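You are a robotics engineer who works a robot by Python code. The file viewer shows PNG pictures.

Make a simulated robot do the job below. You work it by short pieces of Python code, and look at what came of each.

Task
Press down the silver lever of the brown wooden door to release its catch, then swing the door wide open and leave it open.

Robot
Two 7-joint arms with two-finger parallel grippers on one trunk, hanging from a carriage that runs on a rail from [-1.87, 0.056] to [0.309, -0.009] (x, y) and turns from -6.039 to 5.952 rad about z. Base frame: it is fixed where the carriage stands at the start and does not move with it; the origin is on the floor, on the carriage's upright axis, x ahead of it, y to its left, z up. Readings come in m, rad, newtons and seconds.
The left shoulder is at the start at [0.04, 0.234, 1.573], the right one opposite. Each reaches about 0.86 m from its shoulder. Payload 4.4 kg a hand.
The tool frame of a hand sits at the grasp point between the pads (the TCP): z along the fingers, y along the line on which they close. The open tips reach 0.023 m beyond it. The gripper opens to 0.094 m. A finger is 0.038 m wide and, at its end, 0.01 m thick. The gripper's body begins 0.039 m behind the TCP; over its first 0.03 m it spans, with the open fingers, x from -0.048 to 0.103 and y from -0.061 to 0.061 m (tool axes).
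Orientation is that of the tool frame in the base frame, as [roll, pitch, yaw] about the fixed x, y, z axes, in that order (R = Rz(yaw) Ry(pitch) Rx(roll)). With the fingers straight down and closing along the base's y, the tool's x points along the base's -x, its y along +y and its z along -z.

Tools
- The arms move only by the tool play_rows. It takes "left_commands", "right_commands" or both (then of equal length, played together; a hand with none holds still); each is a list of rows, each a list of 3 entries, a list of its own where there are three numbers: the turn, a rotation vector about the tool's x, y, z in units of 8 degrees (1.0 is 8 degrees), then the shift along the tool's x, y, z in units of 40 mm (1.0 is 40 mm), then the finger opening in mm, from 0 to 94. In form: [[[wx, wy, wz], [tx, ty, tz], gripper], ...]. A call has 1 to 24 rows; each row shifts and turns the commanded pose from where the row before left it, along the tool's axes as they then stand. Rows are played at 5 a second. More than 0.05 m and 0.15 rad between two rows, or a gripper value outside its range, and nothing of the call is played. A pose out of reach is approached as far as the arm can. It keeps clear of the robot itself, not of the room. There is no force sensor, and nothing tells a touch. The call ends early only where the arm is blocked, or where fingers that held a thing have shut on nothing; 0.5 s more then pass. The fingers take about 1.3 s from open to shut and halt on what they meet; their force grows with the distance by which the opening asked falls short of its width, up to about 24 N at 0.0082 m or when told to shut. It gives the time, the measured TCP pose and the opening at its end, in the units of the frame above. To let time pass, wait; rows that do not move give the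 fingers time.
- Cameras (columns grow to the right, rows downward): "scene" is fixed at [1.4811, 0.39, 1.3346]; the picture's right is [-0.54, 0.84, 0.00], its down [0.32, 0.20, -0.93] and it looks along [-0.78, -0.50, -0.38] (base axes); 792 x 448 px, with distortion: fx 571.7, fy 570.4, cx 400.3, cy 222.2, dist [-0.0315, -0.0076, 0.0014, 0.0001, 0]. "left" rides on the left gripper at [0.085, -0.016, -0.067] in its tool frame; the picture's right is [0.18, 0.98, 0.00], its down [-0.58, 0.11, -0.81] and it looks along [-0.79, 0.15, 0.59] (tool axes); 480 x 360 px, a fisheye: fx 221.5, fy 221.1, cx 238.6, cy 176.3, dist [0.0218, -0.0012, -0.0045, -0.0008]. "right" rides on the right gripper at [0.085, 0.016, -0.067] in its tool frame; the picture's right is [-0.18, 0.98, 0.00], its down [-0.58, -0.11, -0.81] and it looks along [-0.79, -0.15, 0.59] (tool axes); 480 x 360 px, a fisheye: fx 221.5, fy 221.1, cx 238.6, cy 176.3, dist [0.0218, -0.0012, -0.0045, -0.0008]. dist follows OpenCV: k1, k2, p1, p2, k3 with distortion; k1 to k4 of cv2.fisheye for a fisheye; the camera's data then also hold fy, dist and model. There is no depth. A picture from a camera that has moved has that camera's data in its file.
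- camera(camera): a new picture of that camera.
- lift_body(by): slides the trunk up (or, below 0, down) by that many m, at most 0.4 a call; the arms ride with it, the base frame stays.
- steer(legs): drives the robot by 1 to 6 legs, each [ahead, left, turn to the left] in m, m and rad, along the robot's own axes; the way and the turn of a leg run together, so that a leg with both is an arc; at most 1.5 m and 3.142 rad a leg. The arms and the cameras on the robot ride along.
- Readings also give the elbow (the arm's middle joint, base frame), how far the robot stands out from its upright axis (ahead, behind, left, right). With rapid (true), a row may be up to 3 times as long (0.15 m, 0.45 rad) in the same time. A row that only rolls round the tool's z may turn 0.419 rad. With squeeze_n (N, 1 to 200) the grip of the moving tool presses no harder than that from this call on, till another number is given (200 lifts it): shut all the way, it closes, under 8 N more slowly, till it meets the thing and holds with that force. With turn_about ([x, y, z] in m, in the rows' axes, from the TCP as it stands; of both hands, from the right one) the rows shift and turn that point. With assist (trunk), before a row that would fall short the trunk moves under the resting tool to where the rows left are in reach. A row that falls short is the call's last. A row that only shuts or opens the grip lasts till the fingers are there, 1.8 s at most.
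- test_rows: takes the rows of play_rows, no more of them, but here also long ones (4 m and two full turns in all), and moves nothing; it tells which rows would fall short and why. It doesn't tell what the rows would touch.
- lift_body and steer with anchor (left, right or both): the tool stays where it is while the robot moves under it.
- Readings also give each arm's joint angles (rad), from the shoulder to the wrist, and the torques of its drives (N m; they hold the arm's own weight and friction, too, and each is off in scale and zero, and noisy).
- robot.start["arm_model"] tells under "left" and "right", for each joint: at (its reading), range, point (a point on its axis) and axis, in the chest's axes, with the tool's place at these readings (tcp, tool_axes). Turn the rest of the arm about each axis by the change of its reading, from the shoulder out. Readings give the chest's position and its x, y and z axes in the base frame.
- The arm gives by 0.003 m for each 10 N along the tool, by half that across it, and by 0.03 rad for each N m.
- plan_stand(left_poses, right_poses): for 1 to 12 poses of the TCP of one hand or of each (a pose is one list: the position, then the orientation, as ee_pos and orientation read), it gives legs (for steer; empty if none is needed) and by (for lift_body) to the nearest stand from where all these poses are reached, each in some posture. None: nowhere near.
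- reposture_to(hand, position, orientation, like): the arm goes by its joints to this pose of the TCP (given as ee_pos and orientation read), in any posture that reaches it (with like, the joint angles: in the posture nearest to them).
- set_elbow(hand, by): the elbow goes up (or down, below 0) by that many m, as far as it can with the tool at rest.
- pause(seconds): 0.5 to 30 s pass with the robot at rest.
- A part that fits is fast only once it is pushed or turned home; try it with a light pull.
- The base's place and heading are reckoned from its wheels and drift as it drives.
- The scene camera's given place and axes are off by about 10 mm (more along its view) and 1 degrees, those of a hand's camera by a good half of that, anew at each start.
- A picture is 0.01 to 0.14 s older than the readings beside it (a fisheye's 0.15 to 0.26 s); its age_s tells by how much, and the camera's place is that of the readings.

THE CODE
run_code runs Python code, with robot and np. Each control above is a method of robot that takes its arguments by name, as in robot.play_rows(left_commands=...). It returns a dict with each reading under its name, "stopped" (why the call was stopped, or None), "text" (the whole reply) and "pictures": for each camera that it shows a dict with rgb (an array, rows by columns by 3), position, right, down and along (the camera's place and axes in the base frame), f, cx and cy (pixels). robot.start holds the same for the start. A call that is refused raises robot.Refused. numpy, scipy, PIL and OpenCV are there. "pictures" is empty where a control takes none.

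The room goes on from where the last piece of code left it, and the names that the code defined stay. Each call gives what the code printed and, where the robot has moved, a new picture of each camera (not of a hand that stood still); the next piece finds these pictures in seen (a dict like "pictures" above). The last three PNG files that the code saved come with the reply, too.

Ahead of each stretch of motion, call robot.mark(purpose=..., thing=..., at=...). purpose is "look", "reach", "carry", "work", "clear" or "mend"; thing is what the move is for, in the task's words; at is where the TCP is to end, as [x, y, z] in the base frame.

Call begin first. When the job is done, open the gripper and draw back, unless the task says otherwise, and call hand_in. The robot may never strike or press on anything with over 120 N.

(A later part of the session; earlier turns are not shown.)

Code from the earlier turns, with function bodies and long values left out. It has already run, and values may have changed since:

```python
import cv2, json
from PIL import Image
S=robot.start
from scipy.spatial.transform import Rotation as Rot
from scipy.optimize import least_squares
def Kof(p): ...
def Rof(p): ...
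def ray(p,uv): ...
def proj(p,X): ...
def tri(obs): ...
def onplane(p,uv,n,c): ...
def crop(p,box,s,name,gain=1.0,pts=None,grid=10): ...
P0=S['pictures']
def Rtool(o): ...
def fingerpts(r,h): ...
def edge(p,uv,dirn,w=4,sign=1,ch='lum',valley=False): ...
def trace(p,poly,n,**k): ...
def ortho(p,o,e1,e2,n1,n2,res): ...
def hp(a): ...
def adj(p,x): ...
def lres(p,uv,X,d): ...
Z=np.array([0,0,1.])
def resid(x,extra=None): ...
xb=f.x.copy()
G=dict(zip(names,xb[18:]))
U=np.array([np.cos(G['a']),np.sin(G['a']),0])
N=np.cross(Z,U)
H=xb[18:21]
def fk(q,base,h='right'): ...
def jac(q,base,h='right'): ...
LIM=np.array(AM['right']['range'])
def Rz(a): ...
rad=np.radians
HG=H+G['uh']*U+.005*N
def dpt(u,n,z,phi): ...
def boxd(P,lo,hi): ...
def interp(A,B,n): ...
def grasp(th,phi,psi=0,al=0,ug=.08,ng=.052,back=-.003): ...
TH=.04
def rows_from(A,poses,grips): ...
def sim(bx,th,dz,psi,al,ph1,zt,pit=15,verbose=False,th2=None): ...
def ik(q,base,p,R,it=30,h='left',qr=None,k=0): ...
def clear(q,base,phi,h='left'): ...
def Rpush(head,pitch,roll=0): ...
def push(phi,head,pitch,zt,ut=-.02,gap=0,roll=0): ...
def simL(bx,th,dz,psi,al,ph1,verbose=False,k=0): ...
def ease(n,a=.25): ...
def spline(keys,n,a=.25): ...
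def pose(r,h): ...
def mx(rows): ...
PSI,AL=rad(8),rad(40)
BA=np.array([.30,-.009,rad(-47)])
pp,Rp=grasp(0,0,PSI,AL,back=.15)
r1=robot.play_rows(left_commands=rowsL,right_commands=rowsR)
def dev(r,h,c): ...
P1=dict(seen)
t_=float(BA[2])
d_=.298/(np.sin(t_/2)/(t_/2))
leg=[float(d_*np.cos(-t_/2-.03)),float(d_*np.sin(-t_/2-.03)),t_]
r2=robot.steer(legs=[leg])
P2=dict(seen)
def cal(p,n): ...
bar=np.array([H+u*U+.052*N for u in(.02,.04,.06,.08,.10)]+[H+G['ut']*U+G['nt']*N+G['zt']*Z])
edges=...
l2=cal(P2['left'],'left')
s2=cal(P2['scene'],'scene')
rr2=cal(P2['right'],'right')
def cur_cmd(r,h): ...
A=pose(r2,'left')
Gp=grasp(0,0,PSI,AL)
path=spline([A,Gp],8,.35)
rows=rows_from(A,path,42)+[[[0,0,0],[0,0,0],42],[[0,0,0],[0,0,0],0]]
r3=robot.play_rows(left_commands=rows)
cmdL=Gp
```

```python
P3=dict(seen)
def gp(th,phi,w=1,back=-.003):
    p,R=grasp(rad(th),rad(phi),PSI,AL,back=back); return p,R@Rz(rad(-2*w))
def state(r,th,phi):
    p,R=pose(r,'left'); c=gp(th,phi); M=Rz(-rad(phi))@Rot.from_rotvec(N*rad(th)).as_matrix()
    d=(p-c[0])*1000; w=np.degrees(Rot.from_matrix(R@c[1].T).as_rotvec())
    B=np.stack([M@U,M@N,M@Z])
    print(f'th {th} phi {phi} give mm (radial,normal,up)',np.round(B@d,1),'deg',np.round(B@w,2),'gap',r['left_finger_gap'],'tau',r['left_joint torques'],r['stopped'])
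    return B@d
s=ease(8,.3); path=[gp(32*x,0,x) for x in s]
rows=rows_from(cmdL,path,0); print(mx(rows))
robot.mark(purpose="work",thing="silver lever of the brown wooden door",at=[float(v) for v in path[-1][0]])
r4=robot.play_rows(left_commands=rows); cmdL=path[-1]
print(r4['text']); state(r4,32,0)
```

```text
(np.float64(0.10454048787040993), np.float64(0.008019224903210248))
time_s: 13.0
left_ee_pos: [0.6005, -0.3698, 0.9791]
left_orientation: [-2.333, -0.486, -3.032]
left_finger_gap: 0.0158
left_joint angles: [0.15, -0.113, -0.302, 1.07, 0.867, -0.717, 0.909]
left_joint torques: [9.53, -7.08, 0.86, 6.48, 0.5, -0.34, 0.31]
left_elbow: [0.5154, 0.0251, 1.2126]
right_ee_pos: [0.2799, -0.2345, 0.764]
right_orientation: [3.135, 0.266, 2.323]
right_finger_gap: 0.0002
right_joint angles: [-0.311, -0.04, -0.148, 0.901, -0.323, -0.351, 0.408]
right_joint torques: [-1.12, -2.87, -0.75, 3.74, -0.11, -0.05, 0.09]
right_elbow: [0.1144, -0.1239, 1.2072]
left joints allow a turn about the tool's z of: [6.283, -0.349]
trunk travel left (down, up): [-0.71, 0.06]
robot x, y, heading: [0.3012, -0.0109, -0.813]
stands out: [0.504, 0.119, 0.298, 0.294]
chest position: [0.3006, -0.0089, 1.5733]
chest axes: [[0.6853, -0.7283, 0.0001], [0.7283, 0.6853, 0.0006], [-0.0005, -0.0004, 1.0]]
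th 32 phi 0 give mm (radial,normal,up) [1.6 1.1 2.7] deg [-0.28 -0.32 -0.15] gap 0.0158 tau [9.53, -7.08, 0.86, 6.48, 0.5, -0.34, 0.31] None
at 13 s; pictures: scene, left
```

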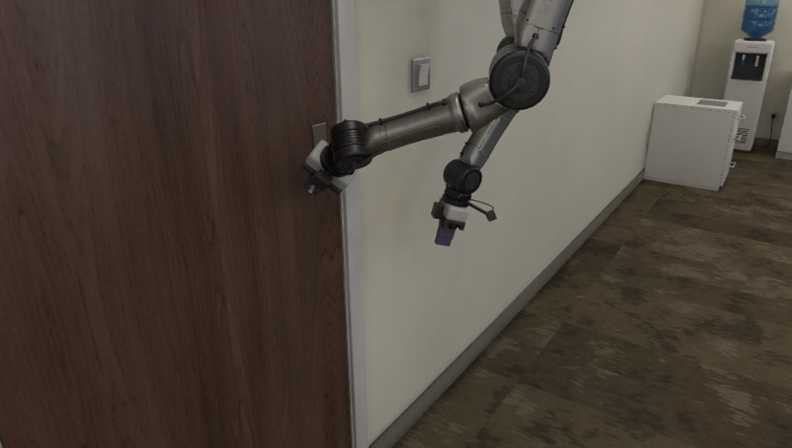

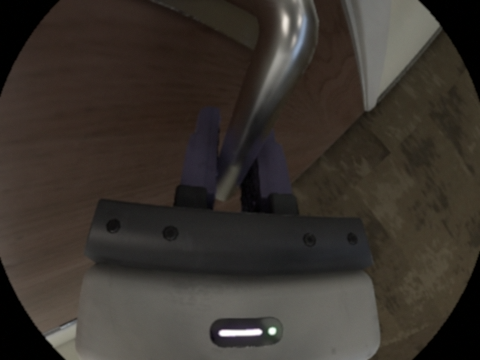

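```python
def basis(r,h):
    q=np.array(r[h+'_joint angles']); ca=np.array(r['chest axes']); c=r['chest position']; b=[c[0],c[1],np.arctan2(ca[0][1],ca[0][0]),c[2]]
    p,R,pts,ax=fk(q,b,h); cols=[]
    for X,n in((pts[3],3),(pts[5],5),(p-.07*R[:,2],7)):
        cols.append([np.cross(ax[i],X-pts[i])[2]*9.81 if i<n else 0 for i in range(7)])
    return np.array(cols).T,np.r_[np.cross(ax,p-pts).T,ax.T],b
dat=[(S,'left'),(r1,'left'),(r2,'left'),(S,'right'),(r1,'right')]
Bm=np.vstack([basis(r,h)[0] for r,h in dat]); y=np.concatenate([r[h+'_joint torques'] for r,h in dat])
mm=np.linalg.lstsq(Bm,y,rcond=None)[0]; print(mm,np.round((y-Bm@mm).reshape(-1,7),2))
def wrench(r,h='left'):
    B,J,_=basis(r,h); t=B@mm-np.array(r[h+'_joint torques']); W=1/np.array([.8,.8,.5,.5,.2,.2,.2])
    return np.linalg.lstsq(np.r_[J.T*W[:,None],np.diag([.01]*3+[2.]*3)],np.r_[t*W,np.zeros(6)],rcond=None)[0]
def force(r,th,phi):
    M=Rz(-rad(phi))@Rot.from_rotvec(N*rad(th)).as_matrix();B=np.stack([M@U,M@N,M@Z]);w=wrench(r)
    F,T=B@w[:3],B@w[3:]; print('  F on hand (radial,normal,up)',np.round(F,1),'T',np.round(T,2),'lever torque',round(F[2]*.08-T[1],2)); return F
force(r3,0,0);F=force(r4,32,0)
```

```text
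[ 2.4619  2.6114 -0.3038] [[-0.35  1.33  2.21 -0.21 -0.23  0.01  0.11]
 [-0.02  0.71  2.14  0.59  0.18  0.78  0.09]
 [-0.4   0.82  2.09  0.57  0.19  0.87  0.11]
 [ 0.15 -0.15 -0.14  0.48 -0.06 -0.28  0.06]
 [-0.37 -1.36 -0.24  0.04 -0.12  0.07  0.13]]
  F on hand (radial,normal,up) [-1.8 -0.3 -1.5] T [ 0.73  0.69 -0.08] lever torque -0.81
  F on hand (radial,normal,up) [ 1.  -0.  -0.2] T [ 0.19 -0.53 -0.05] lever torque 0.51
at 13 s; pictures: none, as the robot has not moved
```

```python
th=32; hist=[(32,r4)]; 
robot.mark(purpose="work",thing="silver lever of the brown wooden door",at=[float(v) for v in gp(44,0)[0]])
for nxt in (38,44):
    path=[gp((th+nxt)/2,0),gp(nxt,0)]
    r=robot.play_rows(left_commands=rows_from(cmdL,path,0)); cmdL=path[-1]; th=nxt; hist.append((th,r))
    d=state(r,th,0); F=force(r,th,0)
    if r['stopped'] or d[2]>4.5 or F[2]>10: break
r5=r; print(r5['text'])
```

```text
th 38 phi 0 give mm (radial,normal,up) [1.6 0.4 2.2] deg [-0.18 -0.47 -0.24] gap 0.0158 tau [9.95, -6.94, 0.74, 6.46, 0.54, -0.46, 0.33] None
  F on hand (radial,normal,up) [ 1.9 -0.8 -0.8] T [ 0.17 -0.55 -0.01] lever torque 0.49
th 44 phi 0 give mm (radial,normal,up) [2.  0.2 5.8] deg [-0.48 -1.73 -0.65] gap 0.0158 tau [8.16, -8.26, 0.51, 4.74, 0.92, -1.12, 1.05] None
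  F on hand (radial,normal,up) [ 2.9 -1.   2.1] T [ 0.17 -1.17 -0.26] lever torque 1.34
time_s: 14.5
left_ee_pos: [0.5925, -0.3704, 0.9674]
left_orientation: [-2.356, -0.67, -3.024]
left_finger_gap: 0.0158
left_joint angles: [0.192, -0.129, -0.255, 0.941, 1.058, -0.789, 0.827]
left_joint torques: [8.16, -8.26, 0.51, 4.74, 0.92, -1.12, 1.05]
left_elbow: [0.5254, 0.0113, 1.2164]
right_ee_pos: [0.2806, -0.2344, 0.7632]
right_orientation: [3.135, 0.266, 2.323]
right_finger_gap: 0.0002
right_joint angles: [-0.309, -0.04, -0.148, 0.899, -0.323, -0.349, 0.408]
right_joint torques: [-1.23, -3.27, -1.0, 3.78, -0.12, -0.09, 0.08]
right_elbow: [0.1144, -0.1239, 1.2072]
left joints allow a turn about the tool's z of: [3.84, -0.698]
trunk travel left (down, up): [-0.71, 0.06]
robot x, y, heading: [0.3012, -0.0109, -0.813]
stands out: [0.503, 0.119, 0.299, 0.293]
chest position: [0.3009, -0.0089, 1.5734]
chest axes: [[0.6854, -0.7282, 0.0004], [0.7282, 0.6854, 0.0009], [-0.0009, -0.0004, 1.0]]
at 14 s; pictures: scene, left
```

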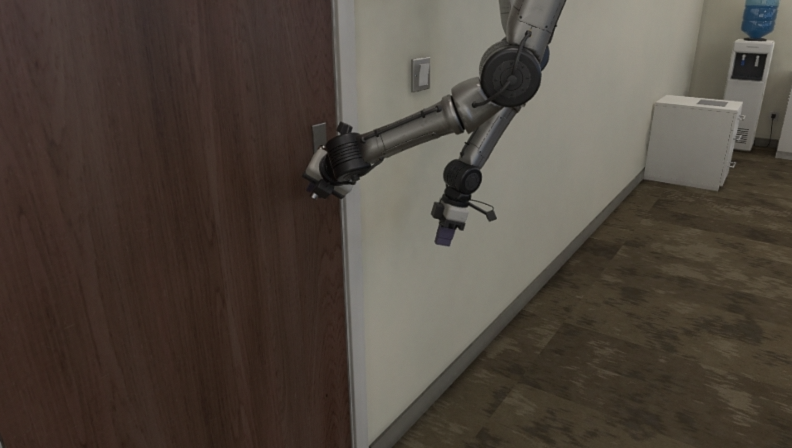

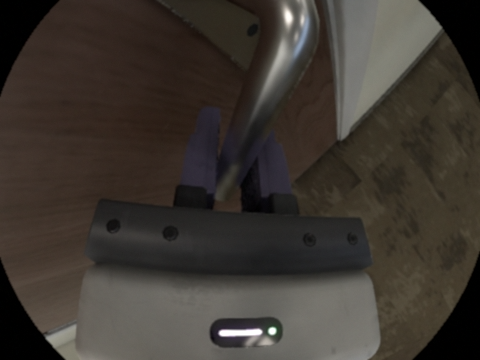

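```python
P5=dict(seen)
path=[gp(a,b) for a,b in((43,.3),(42,.85),(42,1.5),(42,2.0))]
robot.mark(purpose="work",thing="brown wooden door",at=[float(v) for v in path[-1][0]])
r6=robot.play_rows(left_commands=rows_from(cmdL,path,0)); cmdL=path[-1]
print(r6['text']); state(r6,42,2); F=force(r6,42,2)
```

```text
time_s: 15.6
left_ee_pos: [0.5939, -0.3476, 0.967]
left_orientation: [-2.359, -0.658, -3.065]
left_finger_gap: 0.0155
left_joint angles: [0.15, -0.087, -0.265, 1.018, 1.058, -0.843, 0.829]
left_joint torques: [7.81, -6.23, 0.54, 6.49, 0.8, -0.76, 0.73]
left_elbow: [0.5273, 0.0308, 1.2056]
right_ee_pos: [0.2802, -0.2347, 0.7633]
right_orientation: [3.135, 0.266, 2.323]
right_finger_gap: 0.0002
right_joint angles: [-0.311, -0.04, -0.148, 0.901, -0.323, -0.351, 0.407]
right_joint torques: [-0.82, -3.08, -0.56, 3.49, -0.16, 0.0, 0.11]
right_elbow: [0.1144, -0.1239, 1.2072]
left joints allow a turn about the tool's z of: [4.014, -1.047]
trunk travel left (down, up): [-0.71, 0.06]
robot x, y, heading: [0.3012, -0.0109, -0.813]
stands out: [0.49, 0.119, 0.297, 0.294]
chest position: [0.3007, -0.0091, 1.5733]
chest axes: [[0.6853, -0.7283, 0.0005], [0.7283, 0.6853, 0.0006], [-0.0008, -0.0001, 1.0]]
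th 42 phi 2 give mm (radial,normal,up) [1.3 0.1 1.7] deg [-0.01 -0.39 -0.82] gap 0.0155 tau [7.81, -6.23, 0.54, 6.49, 0.8, -0.76, 0.73] None
  F on hand (radial,normal,up) [ 6.1 -4.5 -1.2] T [ 0.4  -0.6  -0.37] lever torque 0.51
at 16 s; pictures: scene, left
```

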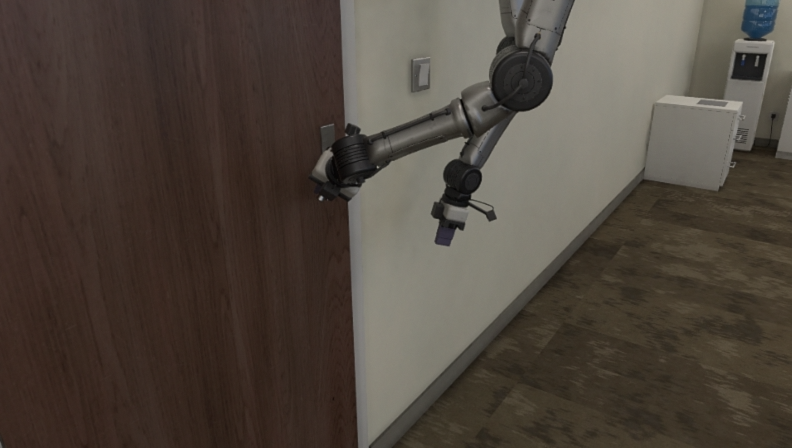

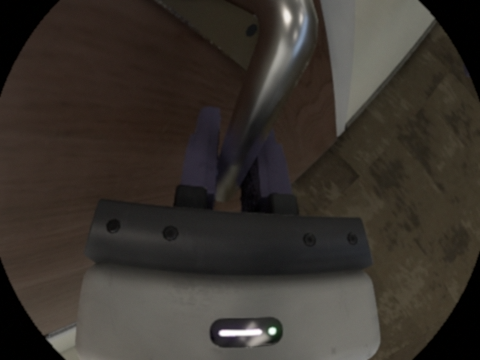

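```python
P6=dict(seen)
def sm(x): x=np.clip(x,0,1); return x*x*(3-2*x)
def pullpath(ph1):
    ph=2+(ph1-2)*ease(24,.28); return ph,[gp(42-41*sm((f-6)/20),f) for f in ph]
bA=basis(r6,'left')[2]
ph,path=pullpath(46)
q=np.array(r6['left_joint angles'])
for f_,(p,R) in zip(ph,path):
    q,e=ik(q,bA,p,R); print(round(f_,1),round(e,4),np.round(q,2),clear(q,bA,rad(f_))[0],np.round(fk(q,bA,'left')[2][3],3))
rows=rows_from(cmdL,path,0); print(mx(rows)); print(robot.test_rows(left_commands=rows)['text'])
qr=np.array(r6['right_joint angles'])
for t in(20,30,35,40):
    b=[bA[0],bA[1],rad(t),bA[3]]; p,R,pts,_=fk(qr,b,'right'); d=Rz(rad(46))@(p-HG)+HG-H
    print(t,'right tcp',p,'door u,n',d@U,d@N,'shoulder',pts[1],clear(qr,b,rad(46),'right'))
```

```text
2.2 0.0 [ 0.14 -0.09 -0.27  1.03  1.05 -0.84  0.85] 0.118 [0.526 0.034 1.209]
2.8 0.0001 [ 0.13 -0.08 -0.27  1.05  1.05 -0.86  0.85] 0.118 [0.526 0.04  1.208]
3.7 0.0 [ 0.11 -0.06 -0.27  1.07  1.06 -0.88  0.84] 0.118 [0.527 0.049 1.206]
5.0 0.0 [ 0.09 -0.03 -0.27  1.11  1.07 -0.91  0.83] 0.118 [0.528 0.062 1.204]
6.7 0.0 [ 0.06  0.   -0.27  1.15  1.09 -0.95  0.81] 0.118 [0.531 0.078 1.202]
8.8 0.0 [ 0.03  0.05 -0.27  1.22  1.1  -0.98  0.79] 0.118 [0.534 0.099 1.2  ]
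11.3 0.0 [-0.02  0.11 -0.27  1.31  1.09 -0.99  0.75] 0.118 [0.538 0.126 1.2  ]
13.8 0.0 [-0.07  0.17 -0.27  1.4   1.08 -0.97  0.68] 0.118 [0.542 0.155 1.201]
16.4 0.0 [-0.12  0.23 -0.26  1.49  1.07 -0.94  0.6 ] 0.118 [0.546 0.184 1.206]
18.9 0.0 [-0.17  0.29 -0.24  1.57  1.08 -0.91  0.5 ] 0.118 [0.55  0.212 1.212]
21.5 0.0 [-0.21  0.34 -0.22  1.62  1.12 -0.87  0.39] 0.118 [0.555 0.238 1.22 ]
24.0 0.0 [-0.25  0.4  -0.2   1.65  1.2  -0.86  0.27] 0.118 [0.563 0.26  1.229]
26.5 0.0 [-0.27  0.46 -0.17  1.64  1.29 -0.88  0.17] 0.118 [0.575 0.275 1.239]
29.1 0.0 [-0.27  0.51 -0.15  1.61  1.38 -0.92  0.08] 0.118 [0.588 0.287 1.247]
31.6 0.0 [-0.27  0.55 -0.13  1.57  1.47 -0.97 -0.01] 0.109 [0.6   0.295 1.255]
34.2 0.0 [-0.27  0.59 -0.1   1.52  1.54 -1.03 -0.1 ] 0.1 [0.612 0.301 1.263]
36.7 0.0 [-0.25  0.62 -0.08  1.46  1.6  -1.09 -0.19] 0.099 [0.625 0.304 1.27 ]
39.2 0.0 [-0.23  0.66 -0.07  1.39  1.65 -1.16 -0.27] 0.098 [0.638 0.305 1.276]
41.3 0.0 [-0.2   0.68 -0.07  1.32  1.68 -1.22 -0.34] 0.097 [0.65  0.303 1.28 ]
43.0 0.0 [-0.17  0.7  -0.07  1.26  1.7  -1.26 -0.4 ] 0.089 [0.66  0.3   1.284]
44.3 0.0 [-0.15  0.71 -0.07  1.2   1.71 -1.3  -0.44] 0.078 [0.669 0.296 1.287]
45.2 0.0 [-0.12  0.72 -0.07  1.16  1.72 -1.33 -0.48] 0.07 [0.675 0.293 1.289]
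45.8 0.0 [-0.11  0.73 -0.08  1.14  1.72 -1.35 -0.5 ] 0.065 [0.679 0.291 1.29 ]
46.0 0.0 [-0.1   0.73 -0.08  1.13  1.72 -1.36 -0.5 ] 0.063 [0.68 0.29 1.29]
(np.float64(0.14190857169250656), np.float64(0.031003007879516466))
every row is in reach
20 right tcp [ 0.5003 -0.1177  0.7658] door u,n -0.01965444934083437 -0.3344853212788091 shoulder [ 0.4185 -0.2157  1.5733] (np.float64(0.274), np.float64(0.11))
30 right tcp [ 0.5161 -0.0814  0.7658] door u,n -0.036010091199862926 -0.29841444668198025 shoulder [ 0.4525 -0.1921  1.5733] (np.float64(0.24), np.float64(0.12))
35 right tcp [ 0.5216 -0.0624  0.7658] door u,n -0.04648201364302854 -0.28158470669312036 shoulder [ 0.4679 -0.1782  1.5733] (np.float64(0.224), np.float64(0.127))
40 right tcp [ 0.5254 -0.0429  0.7658] door u,n -0.058380895748717104 -0.26573169712448536 shoulder [ 0.482  -0.1629  1.5733] (np.float64(0.208), np.float64(0.136))
at 16 s; pictures: scene
```

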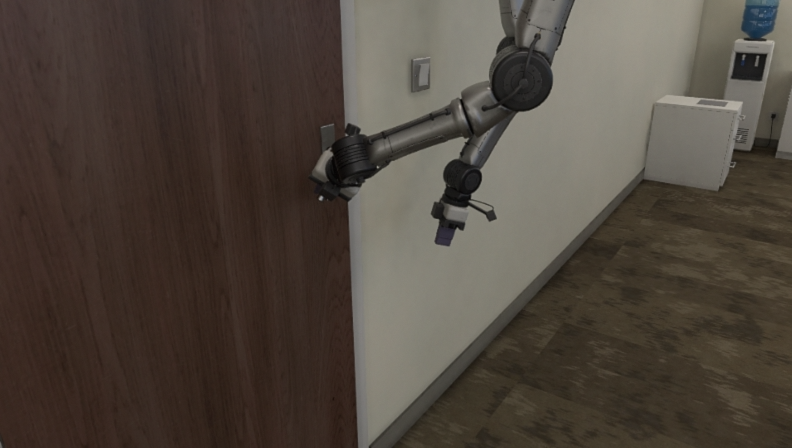

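```python
PH1=44
ph,path=pullpath(PH1); rows=rows_from(cmdL,path,0); print(mx(rows))
robot.mark(purpose="work",thing="brown wooden door",at=[float(v) for v in path[-1][0]])
r7=robot.play_rows(left_commands=rows); cmdL=path[-1]
print(r7['text']); state(r7,1,PH1); F=force(r7,1,PH1)
```

```text
(np.float64(0.13549210261724254), np.float64(0.02960072086579292))
time_s: 20.7
left_ee_pos: [0.8344, 0.0515, 1.0178]
left_orientation: [-2.264, 0.044, 2.468]
left_finger_gap: 0.0155
left_joint angles: [-0.152, 0.707, -0.065, 1.222, 1.703, -1.302, -0.426]
left_joint torques: [3.01, 13.46, 6.78, 3.83, -0.02, -0.16, 0.14]
left_elbow: [0.665, 0.2958, 1.2842]
right_ee_pos: [0.2797, -0.2351, 0.7639]
right_orientation: [3.135, 0.266, 2.323]
right_finger_gap: 0.0002
right_joint angles: [-0.309, -0.04, -0.148, 0.899, -0.323, -0.349, 0.408]
right_joint torques: [-1.51, -2.69, -0.79, 3.78, -0.07, -0.11, 0.05]
right_elbow: [0.1144, -0.1239, 1.2072]
left joints allow a turn about the tool's z of: [2.443, -3.491]
trunk travel left (down, up): [-0.71, 0.06]
robot x, y, heading: [0.3012, -0.0109, -0.813]
stands out: [0.365, 0.119, 0.617, 0.294]
chest position: [0.3003, -0.0093, 1.5733]
chest axes: [[0.6853, -0.7282, 0.0003], [0.7282, 0.6853, 0.0001], [-0.0003, 0.0002, 1.0]]
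th 1 phi 44 give mm (radial,normal,up) [-0.8 -0.4 -0.7] deg [-0.05  0.07 -0.06] gap 0.0155 tau [3.01, 13.46, 6.78, 3.83, -0.02, -0.16, 0.14] None
  F on hand (radial,normal,up) [ 5.4 -2.2 -3.4] T [ 0.1   0.31 -0.56] lever torque -0.59
at 21 s; pictures: scene, left
```

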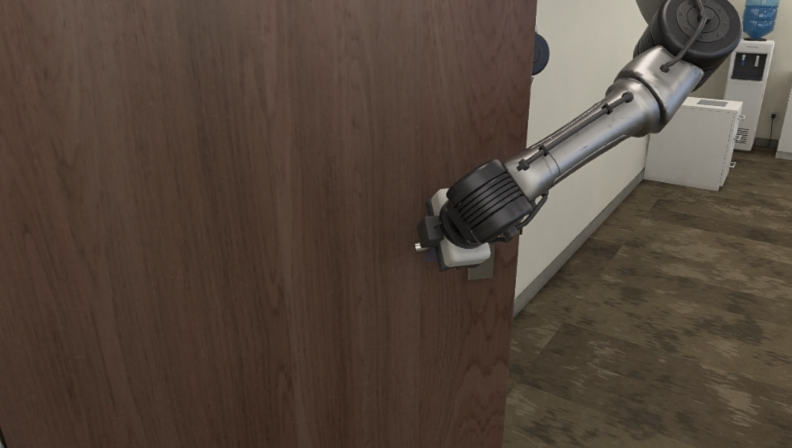

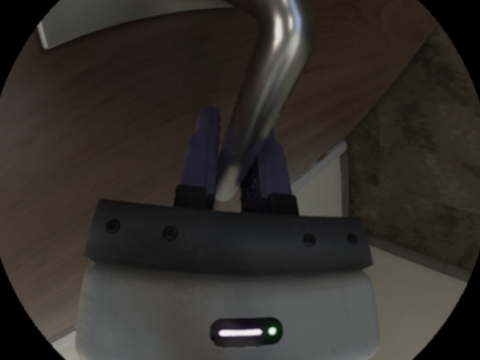

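```python
P7=dict(seen)
pr=robot.camera(camera='right')['pictures']['right']; rr=cal(pr,'right')
def doorpts(phi,n): return np.array([dpt(u,n,z-H[2],phi) for u in(G['ue'],G['uh']) for z in np.arange(0.008,1.6,.1)]+[dpt(u,n,.008-H[2],phi) for u in np.arange(0,.7,.1)])
crop(rr,(0,0,480,360),3,'a.png',1.5,proj(rr,doorpts(rad(44),-.04)),50)
def door_angle(p,guess,vs=(20,60,100,300,340,380,420)):
    c=cal(p,'scene'); zz=np.linspace(.3,1.5,200); uv=proj(c,[dpt(G['ue']+.0015,0,z-H[2],rad(guess)) for z in zz]); m=(uv[:,1]>-30)&(uv[:,1]<480)&(zz>.5); uv=uv[m][::-1]
    pts=np.array([edge(c,[np.interp(v,uv[:,1],uv[:,0]),v],[1,0],w=25,sign=-1,ch='red') for v in vs])
    return [round(float(np.degrees(least_squares(lambda a:lres(c,[u],dpt(G['ue']+.0015,0,0,a[0]),Z),[rad(guess)]).x[0])),2) for u in pts]
print(door_angle(P7['scene'],44))
```

```text
[43.32, 47.08, 43.38, 43.56, 43.22, 43.31, 43.37]
at 21 s; pictures: a.png
```

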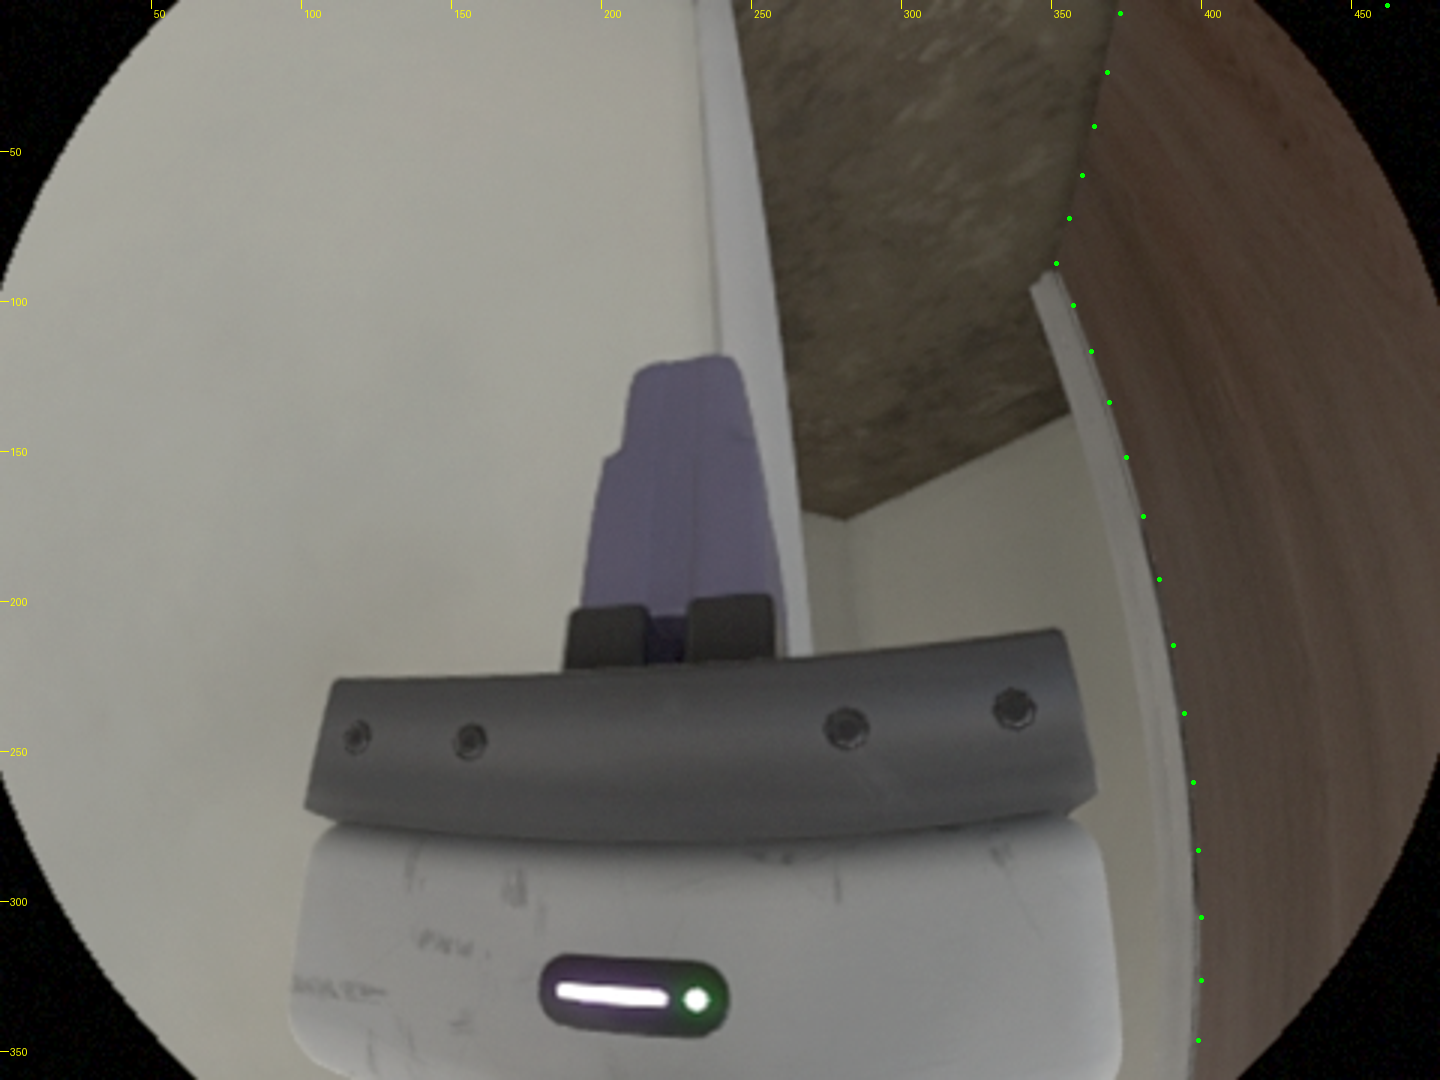

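```python
views=[cal(P0['left'],'left'),cal(P1['right'],'right'),cal(P1['left'],'left'),cal(P7['scene'],'scene'),cal(P5['left'],'left'),cal(P0['right'],'right')]
tiles=[]
for v in views:
    o,X=ortho(v,[-.8,1.5,0],[1,0,0],[0,-1,0],400,300,.007)
    c=(X-v['position'])@Rof(v); ang=np.arctan2(np.hypot(c[...,0],c[...,1]),c[...,2]); o=o.copy(); o[ang>(1.15 if v['model']=='fisheye' else .72)]=0
    o=np.clip(o*1.8,0,255).astype(np.uint8)
    cv2.circle(o,(int(1.1/.007),int(1.509/.007)),int(.70/.007),(0,255,0),1); tiles.append(o)
Image.fromarray(np.vstack([np.hstack(tiles[:3]),np.hstack(tiles[3:])])).save('a.png')
def simR(thB,zt,ut,pit,h0,h1,phE=90,verbose=False):
    b=[bA[0],bA[1],rad(thB),1.573]; q=np.array(r7['right_joint angles']); A=fk(q,b,'right')[:2]
    pre=push(rad(43.4),rad(h0),rad(pit),zt,ut,.04); o=[]
    for p,R in spline([A,pre],18):
        q,e=ik(q,b,p,R,20,'right'); o.append((43.4,e,*clear(q,b,rad(43.4),'right'),np.minimum(q-LIM[:,0],LIM[:,1]-q).min(),*q))
    for s in np.linspace(0,1,13):
        f_=43.4+(phE-43.4)*s; p,R=push(rad(f_),rad(h0+(h1-h0)*s),rad(pit),zt,ut)
        q,e=ik(q,b,p,R,20,'right'); o.append((f_,e,*clear(q,b,rad(f_),'right'),np.minimum(q-LIM[:,0],LIM[:,1]-q).min(),*q))
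    o=np.array(o)
    if verbose: print(np.round(o[::2],2), pre[0],p)
    return np.round([o[:,1].max(),o[:,2].min(),o[:,3].min(),o[:,4].min(),o[-1,8]],3)
for thB in(25,35):
    for zt in(1.2,1.27):
        for ut in(.15,.22): print(thB,zt,ut,simR(thB,zt,ut,15,25,15))
print(simR(35,1.24,.2,15,25,15,verbose=True))
```

```text
25 1.2 0.15 [ 0.335  0.115 -0.016  0.074  0.637]
25 1.2 0.22 [ 0.029  0.115 -0.055  0.264  0.299]
25 1.27 0.15 [ 0.015  0.115 -0.029  0.116  0.181]
25 1.27 0.22 [ 0.     0.115 -0.055  0.214  0.556]
35 1.2 0.15 [ 0.007  0.115 -0.016  0.144  0.179]
35 1.2 0.22 [ 0.     0.115 -0.055  0.346  0.634]
35 1.27 0.15 [ 0.     0.115 -0.037  0.055  0.687]
35 1.27 0.22 [ 0.     0.115 -0.055  0.156  0.927]
[[43.4   0.    0.19  0.12  0.37 -0.32 -0.03 -0.15  0.93 -0.32 -0.36  0.41]
 [43.4   0.    0.19  0.1   0.4  -0.4   0.   -0.16  1.13 -0.29 -0.4   0.39]
 [43.4   0.    0.19  0.05  0.46 -0.52  0.06 -0.14  1.43 -0.26 -0.45  0.39]
 [43.4   0.    0.19  0.02  0.52 -0.61  0.12 -0.1   1.68 -0.25 -0.46  0.4 ]
 [43.4   0.    0.19 -0.01  0.48 -0.67  0.17 -0.04  1.89 -0.22 -0.45  0.42]
 [43.4   0.    0.18 -0.03  0.45 -0.71  0.22  0.03  2.05 -0.19 -0.44  0.45]
 [43.4   0.    0.17 -0.05  0.33 -0.71  0.27  0.12  2.19 -0.15 -0.43  0.48]
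 [43.4   0.    0.16 -0.06  0.24 -0.69  0.32  0.21  2.27 -0.11 -0.43  0.52]
 [43.4   0.    0.16 -0.06  0.21 -0.67  0.34  0.26  2.31 -0.09 -0.43  0.54]
 [43.4   0.    0.12 -0.04  0.25 -0.53  0.36  0.21  2.26 -0.09 -0.51  0.53]
 [51.17  0.    0.12  0.02  0.37 -0.3   0.33  0.12  2.15 -0.14 -0.61  0.5 ]
 [58.93  0.    0.12  0.09  0.53 -0.09  0.3   0.06  1.98 -0.18 -0.65  0.49]
 [66.7   0.    0.12  0.15  0.67  0.11  0.27  0.02  1.77 -0.21 -0.64  0.48]
 [74.47  0.    0.12  0.16  0.65  0.3   0.25  0.01  1.52 -0.24 -0.58  0.48]
 [82.23  0.    0.12  0.16  0.64  0.5   0.23  0.02  1.21 -0.29 -0.47  0.5 ]
 [90.    0.    0.12  0.16  0.61  0.76  0.21  0.09  0.76 -0.43 -0.27  0.54]] [ 0.797  -0.1437  1.2458] [1.1905 0.0755 1.2458]
[ 0.     0.115 -0.055  0.203  0.762]
at 21 s; pictures: a.png
```

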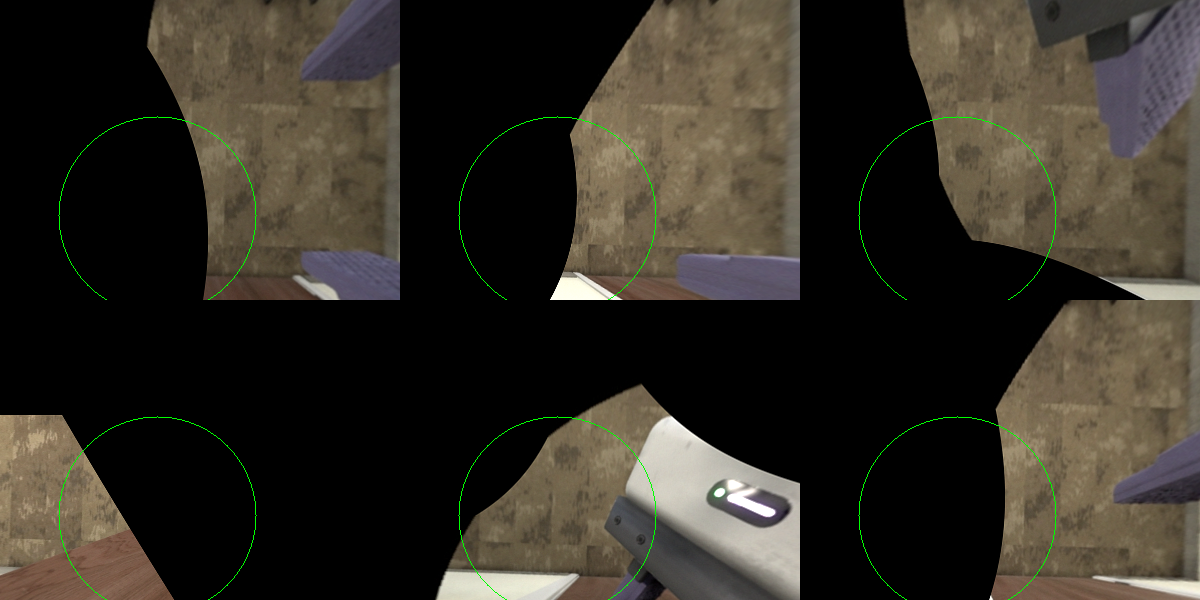

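```python
def simR(thB,zt,ut,pit,h0,h1,phE=89,verbose=False,pit1=15,via=None,n=14):
    b=[bA[0],bA[1],rad(thB),1.573]; q=np.array(r7['right_joint angles']); A=fk(q,b,'right')[:2]
    pre=push(rad(43.4),rad(h0),rad(pit),zt,ut,.03); o=[]
    keys=[A,pre] if via is None else [A,((A[0]+pre[0])/2+via,pre[1]),pre]
    for p,R in spline(keys,n):
        q,e=ik(q,b,p,R,8,'right'); o.append((43.4,e,*clear(q,b,rad(43.4),'right'),np.minimum(q-LIM[:,0],LIM[:,1]-q).min(),*q,*fk(q,b,'right')[2][3]))
    for s in np.linspace(0,1,9):
        f_=43.4+(phE-43.4)*s; p,R=push(rad(f_),rad(h0+(h1-h0)*s),rad(pit+(pit1-pit)*s),zt,ut)
        q,e=ik(q,b,p,R,8,'right'); o.append((f_,e,*clear(q,b,rad(f_),'right'),np.minimum(q-LIM[:,0],LIM[:,1]-q).min(),*q,*fk(q,b,'right')[2][3]))
    o=np.array(o)
    if verbose: print(np.round(o,2), pre[0],p)
    return np.round([o[:,1].max(),o[:,2].min(),o[:,3].min(),o[:,4].min(),o[-1,8]],3)
import itertools
res=[]
for a in itertools.product((5,12,20,30),(1.2,1.28,1.36,1.42),(.2,.28,.35),(0,20),(5,15)):
    r_=simR(*a,12)
    if r_[0]<.001 and r_[4]>.45: res.append((r_[2],a,r_))
res.sort(key=lambda x:-x[0])
for x in res[:25]: print(x[1],x[2])
```

```text
(30, 1.28, 0.2, 0, 5) [0.    0.088 0.065 0.233 0.804]
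(20, 1.36, 0.2, 0, 5) [0.    0.088 0.06  0.118 0.654]
(30, 1.2, 0.28, 0, 5) [0.    0.088 0.057 0.361 0.708]
(20, 1.42, 0.2, 0, 5) [0.    0.088 0.052 0.001 0.782]
(30, 1.36, 0.2, 0, 5) [0.    0.088 0.049 0.029 1.005]
(20, 1.28, 0.28, 0, 5) [0.    0.088 0.044 0.367 0.687]
(20, 1.36, 0.2, 20, 5) [0.    0.084 0.044 0.013 0.654]
(12, 1.36, 0.28, 0, 5) [0.    0.088 0.04  0.304 0.597]
(30, 1.28, 0.2, 20, 5) [0.    0.084 0.038 0.083 0.804]
(30, 1.28, 0.28, 0, 5) [0.    0.088 0.036 0.334 1.005]
(12, 1.42, 0.28, 0, 5) [0.    0.088 0.034 0.188 0.738]
(30, 1.2, 0.35, 0, 5) [0.    0.088 0.031 0.368 0.84 ]
(12, 1.36, 0.28, 20, 5) [0.    0.084 0.028 0.22  0.597]
(30, 1.28, 0.2, 0, 15) [0.    0.105 0.028 0.235 0.804]
(12, 1.42, 0.28, 20, 5) [0.    0.084 0.027 0.128 0.738]
(20, 1.36, 0.28, 0, 5) [0.    0.088 0.027 0.228 0.916]
(12, 1.28, 0.35, 0, 5) [0.    0.088 0.02  0.369 0.493]
(20, 1.36, 0.2, 0, 15) [0.    0.105 0.017 0.115 0.654]
(20, 1.42, 0.28, 0, 5) [0.    0.088 0.017 0.113 1.01 ]
(30, 1.2, 0.28, 0, 15) [0.    0.105 0.016 0.368 0.708]
(20, 1.28, 0.28, 20, 5) [0.    0.084 0.015 0.286 0.687]
(30, 1.2, 0.28, 20, 5) [0.    0.084 0.015 0.368 0.708]
(30, 1.36, 0.28, 0, 5) [0.    0.088 0.014 0.144 1.175]
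(5, 1.42, 0.35, 20, 5) [0.    0.084 0.013 0.304 0.613]
(5, 1.42, 0.35, 0, 5) [0.    0.088 0.011 0.353 0.613]
at 21 s; pictures: none, as the robot has not moved
```

```python
for a in[(35,1.2,.22,0,5),(35,1.22,.2,0,5),(35,1.22,.2,0,2),(40,1.2,.19,0,4),(40,1.17,.22,0,4),(45,1.17,.2,0,4)]:
    print(a,simR(*a,12),simR(*a,12,via=np.array([.05,0,-.04])))
Rel=gp(1,PH1,back=.075)
path=spline([cmdL,Rel],5,.4)
rows=[[[0,0,0],[0,0,0],42]]+rows_from(cmdL,path,42)
q=np.array(r7['left_joint angles'])
for p,R in path: q,e=ik(q,bA,p,R)
print(np.round(q,2),[float(clear(q,[bA[0],bA[1],rad(t),bA[3]],rad(43.4))[0]) for t in(-47,-40,-30,-10,20,40)])
robot.mark(purpose="clear",thing="silver lever of the brown wooden door",at=[float(v) for v in Rel[0]])
r8=robot.play_rows(left_commands=rows); cmdL=path[-1]
print(r8['text'],r8['stopped'],dev(r8,'left',cmdL))
```

```text
(35, 1.2, 0.22, 0, 5) [0.    0.088 0.075 0.18  0.707] [0.    0.088 0.087 0.179 0.707]
(35, 1.22, 0.2, 0, 5) [0.    0.088 0.076 0.152 0.737] [0.    0.088 0.085 0.15  0.737]
(35, 1.22, 0.2, 0, 2) [0.    0.082 0.082 0.088 0.737] [0.    0.082 0.091 0.086 0.737]
(40, 1.2, 0.19, 0, 4) [0.    0.086 0.086 0.034 0.775] [0.    0.086 0.095 0.035 0.775]
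(40, 1.17, 0.22, 0, 4) [0.    0.086 0.085 0.088 0.716] [0.    0.086 0.099 0.09  0.716]
(45, 1.17, 0.2, 0, 4) [0.002 0.086 0.093 0.    0.804] [0.001 0.086 0.106 0.    0.804]
[-0.22  0.82  0.03  1.25  1.79 -1.39 -0.43] [0.093, 0.129, 0.175, 0.257, 0.374, 0.44]
time_s: 23.0
left_ee_pos: [0.8707, 0.0982, 1.0686]
left_orientation: [-2.264, 0.044, 2.468]
left_finger_gap: 0.0418
left_joint angles: [-0.218, 0.819, 0.035, 1.253, 1.791, -1.391, -0.429]
left_joint torques: [3.8, 16.23, 8.04, 4.03, 0.39, -0.21, 0.16]
left_elbow: [0.6822, 0.3303, 1.3181]
right_ee_pos: [0.2793, -0.2351, 0.764]
right_orientation: [3.135, 0.266, 2.323]
right_finger_gap: 0.0002
right_joint angles: [-0.311, -0.04, -0.148, 0.899, -0.323, -0.351, 0.408]
right_joint torques: [-1.76, -3.24, -0.91, 3.96, -0.11, -0.05, 0.12]
right_elbow: [0.1144, -0.1239, 1.2072]
left joints allow a turn about the tool's z of: [2.443, -3.491]
trunk travel left (down, up): [-0.71, 0.06]
robot x, y, heading: [0.3012, -0.0109, -0.813]
stands out: [0.354, 0.119, 0.676, 0.294]
chest position: [0.3002, -0.0092, 1.5733]
chest axes: [[0.6852, -0.7283, 0.0001], [0.7283, 0.6852, -0.0001], [0.0, 0.0001, 1.0]] None (array([-0.1, -1.4,  0.2]), array([ 0.02,  0.09, -0.06]))
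at 23 s; pictures: scene, left
```

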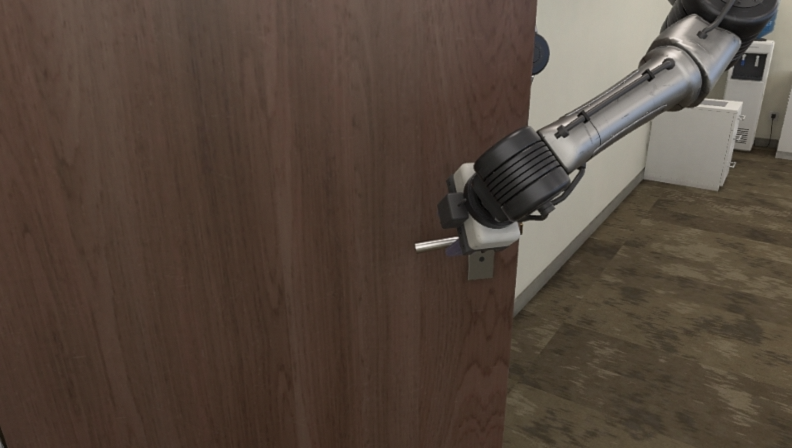

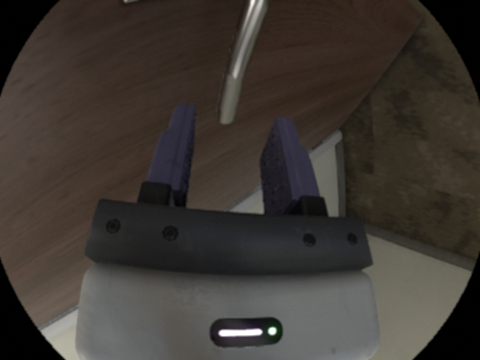

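```python
print(door_angle(seen['scene'],44))
ZT,UT=1.21,.22
pre=push(rad(43.4),rad(5),0,ZT,UT,.03)
robot.mark(purpose="reach",thing="brown wooden door",at=[float(v) for v in pre[0]])
r9=robot.steer(legs=[[0,0,1.427]]); print(r9['text'],r9['stopped'])
```

```text
[43.48, 46.85, 43.29, 43.21, 43.08, 43.36, 43.19]
time_s: 27.0
left_ee_pos: [0.2682, 0.5697, 1.069]
left_orientation: [-2.265, 0.044, -2.378]
left_finger_gap: 0.0418
left_joint angles: [-0.22, 0.819, 0.037, 1.253, 1.791, -1.391, -0.429]
left_joint torques: [4.53, 16.51, 7.75, 3.72, 0.35, -0.33, 0.14]
left_elbow: [0.0189, 0.412, 1.3197]
right_ee_pos: [0.5222, -0.0593, 0.7649]
right_orientation: [3.137, 0.263, -2.521]
right_finger_gap: 0.0002
right_joint angles: [-0.311, -0.04, -0.148, 0.899, -0.323, -0.351, 0.408]
right_joint torques: [-1.34, -2.37, -1.03, 3.8, -0.09, 0.0, 0.09]
right_elbow: [0.3882, -0.2088, 1.2088]
trunk travel left (down, up): [-0.71, 0.06]
robot x, y, heading: [0.2999, -0.007, 0.62]
stands out: [0.354, 0.119, 0.677, 0.294]
chest position: [0.3002, -0.0091, 1.5733]
chest axes: [[0.8131, 0.5821, 0.0], [-0.5821, 0.8131, 0.0], [0.0, 0.0, 1.0]] None
at 27 s; pictures: scene, right, left
```

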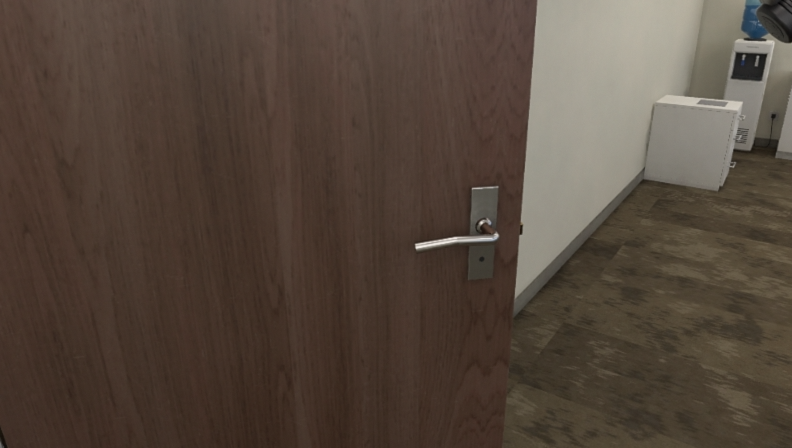

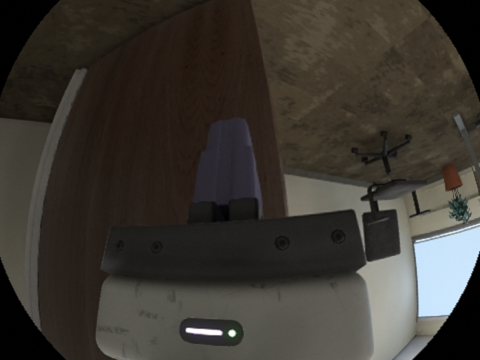

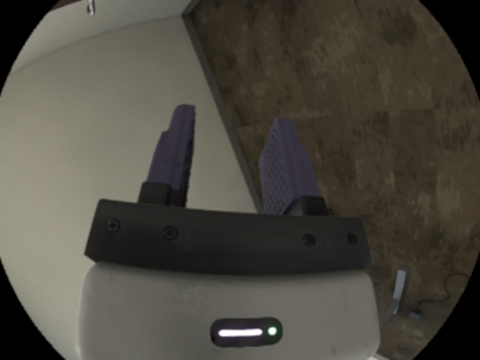

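```python
P9=dict(seen); print(door_angle(P9['scene'],44))
rr=cal(P9['right'],'right'); PHI=rad(43.35)
crop(rr,(0,0,480,360),3,'a.png',1.6,np.r_[proj(rr,doorpts(PHI,-.04)),proj(rr,doorpts(PHI,0)[:16])],50)
bB=basis(r9,'right')[2]
handpts=np.array([[x,y,.023] for x in(-.019,.019) for y in(-.01,.01)]+[[x,y,z] for x in(-.025,.025) for y in(-.056,.056) for z in(-.039,-.1)]+[[-.048,y,-.039] for y in(-.02,.02)]+[[x,y,z] for x in(.065,.103) for y in(-.005,.037) for z in(-.045,-.09)])
def handclear(p,R,phi):
    P=(handpts@R.T+p-HG)@Rz(-phi)+HG-H; P=np.c_[P@U,P@N,P[:,2]]
    return (-TH-P[:4,1]).min(),(-TH-P[4:,1]).min(),boxd(P,np.array([-.02,-TH-.065,-.012]),np.array([.12,-TH,.012])).min()
A=pose(r9,'right'); pre=push(PHI,rad(6),0,ZT,UT,.03)
pathR=spline([A,((A[0]+pre[0])/2+[.02,-.02,-.02],pre[1]),pre],19)
q=np.array(r9['right_joint angles'])
for p,R in pathR:
    q,e=ik(q,bB,p,R,20,'right'); print(np.round(p,3),np.round(q,2),np.array(clear(q,bB,PHI,'right')),np.round(handclear(p,R,PHI),3))
rowsR=rows_from(A,pathR,0); print(mx(rowsR),robot.test_rows(right_commands=rowsR)['text'])
```

```text
[43.48, 43.31, 43.34, 43.27, 43.27, 43.31, 43.25]
[ 0.525 -0.06   0.768] [-0.32 -0.04 -0.14  0.91 -0.33 -0.35  0.41] [0.185 0.127] [0.176 0.164 0.204]
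[ 0.533 -0.064  0.776] [-0.34 -0.03 -0.14  0.97 -0.33 -0.36  0.41] [0.186 0.119] [0.173 0.162 0.198]
[ 0.546 -0.069  0.791] [-0.38 -0.02 -0.12  1.06 -0.34 -0.36  0.42] [0.187 0.107] [0.166 0.158 0.188]
[ 0.564 -0.076  0.811] [-0.42 -0.01 -0.09  1.17 -0.36 -0.36  0.43] [0.188 0.093] [0.157 0.153 0.17 ]
[ 0.588 -0.086  0.837] [-0.47 -0.   -0.05  1.28 -0.38 -0.34  0.44] [0.189 0.08 ] [0.146 0.147 0.142]
[ 0.612 -0.095  0.866] [-0.51 -0.   -0.    1.39 -0.41 -0.32  0.46] [0.189 0.071] [0.134 0.141 0.115]
[ 0.636 -0.104  0.894] [-0.54 -0.01  0.04  1.48 -0.43 -0.29  0.47] [0.188 0.065] [0.123 0.134 0.09 ]
[ 0.658 -0.112  0.924] [-0.56 -0.02  0.09  1.57 -0.45 -0.26  0.48] [0.186 0.062] [0.112 0.128 0.068]
[ 0.68  -0.119  0.954] [-0.58 -0.03  0.14  1.64 -0.46 -0.23  0.49] [0.184 0.062] [0.101 0.122 0.057]
[ 0.701 -0.124  0.985] [-0.59 -0.05  0.19  1.71 -0.47 -0.2   0.5 ] [0.179 0.065] [0.091 0.113 0.035]
[ 0.72  -0.129  1.017] [-0.59 -0.07  0.23  1.78 -0.48 -0.17  0.51] [0.174 0.07 ] [0.081 0.104 0.02 ]
[ 0.739 -0.133  1.051] [-0.58 -0.1   0.28  1.85 -0.49 -0.14  0.51] [0.168 0.077] [0.071 0.094 0.031]
[ 0.756 -0.136  1.084] [-0.56 -0.12  0.32  1.91 -0.5  -0.12  0.52] [0.16  0.087] [0.061 0.085 0.047]
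[ 0.773 -0.138  1.119] [-0.54 -0.14  0.36  1.96 -0.5  -0.1   0.52] [0.15  0.098] [0.052 0.075 0.054]
[ 0.789 -0.14   1.151] [-0.5  -0.16  0.39  2.01 -0.5  -0.08  0.53] [0.141 0.109] [0.044 0.066 0.041]
[ 0.801 -0.142  1.177] [-0.47 -0.18  0.42  2.05 -0.51 -0.07  0.53] [0.132 0.119] [0.037 0.058 0.05 ]
[ 0.81  -0.143  1.195] [-0.45 -0.19  0.44  2.07 -0.51 -0.06  0.53] [0.125 0.127] [0.033 0.053 0.064]
[ 0.815 -0.143  1.206] [-0.43 -0.19  0.45  2.08 -0.51 -0.06  0.53] [0.121 0.131] [0.03  0.05  0.075]
[ 0.816 -0.143  1.21 ] [-0.43 -0.19  0.45  2.09 -0.51 -0.06  0.53] [0.12  0.133] [0.029 0.049 0.079]
(np.float64(0.09777583226600159), np.float64(0.03836001123191621)) every row is in reach
at 27 s; pictures: scene, a.png
```

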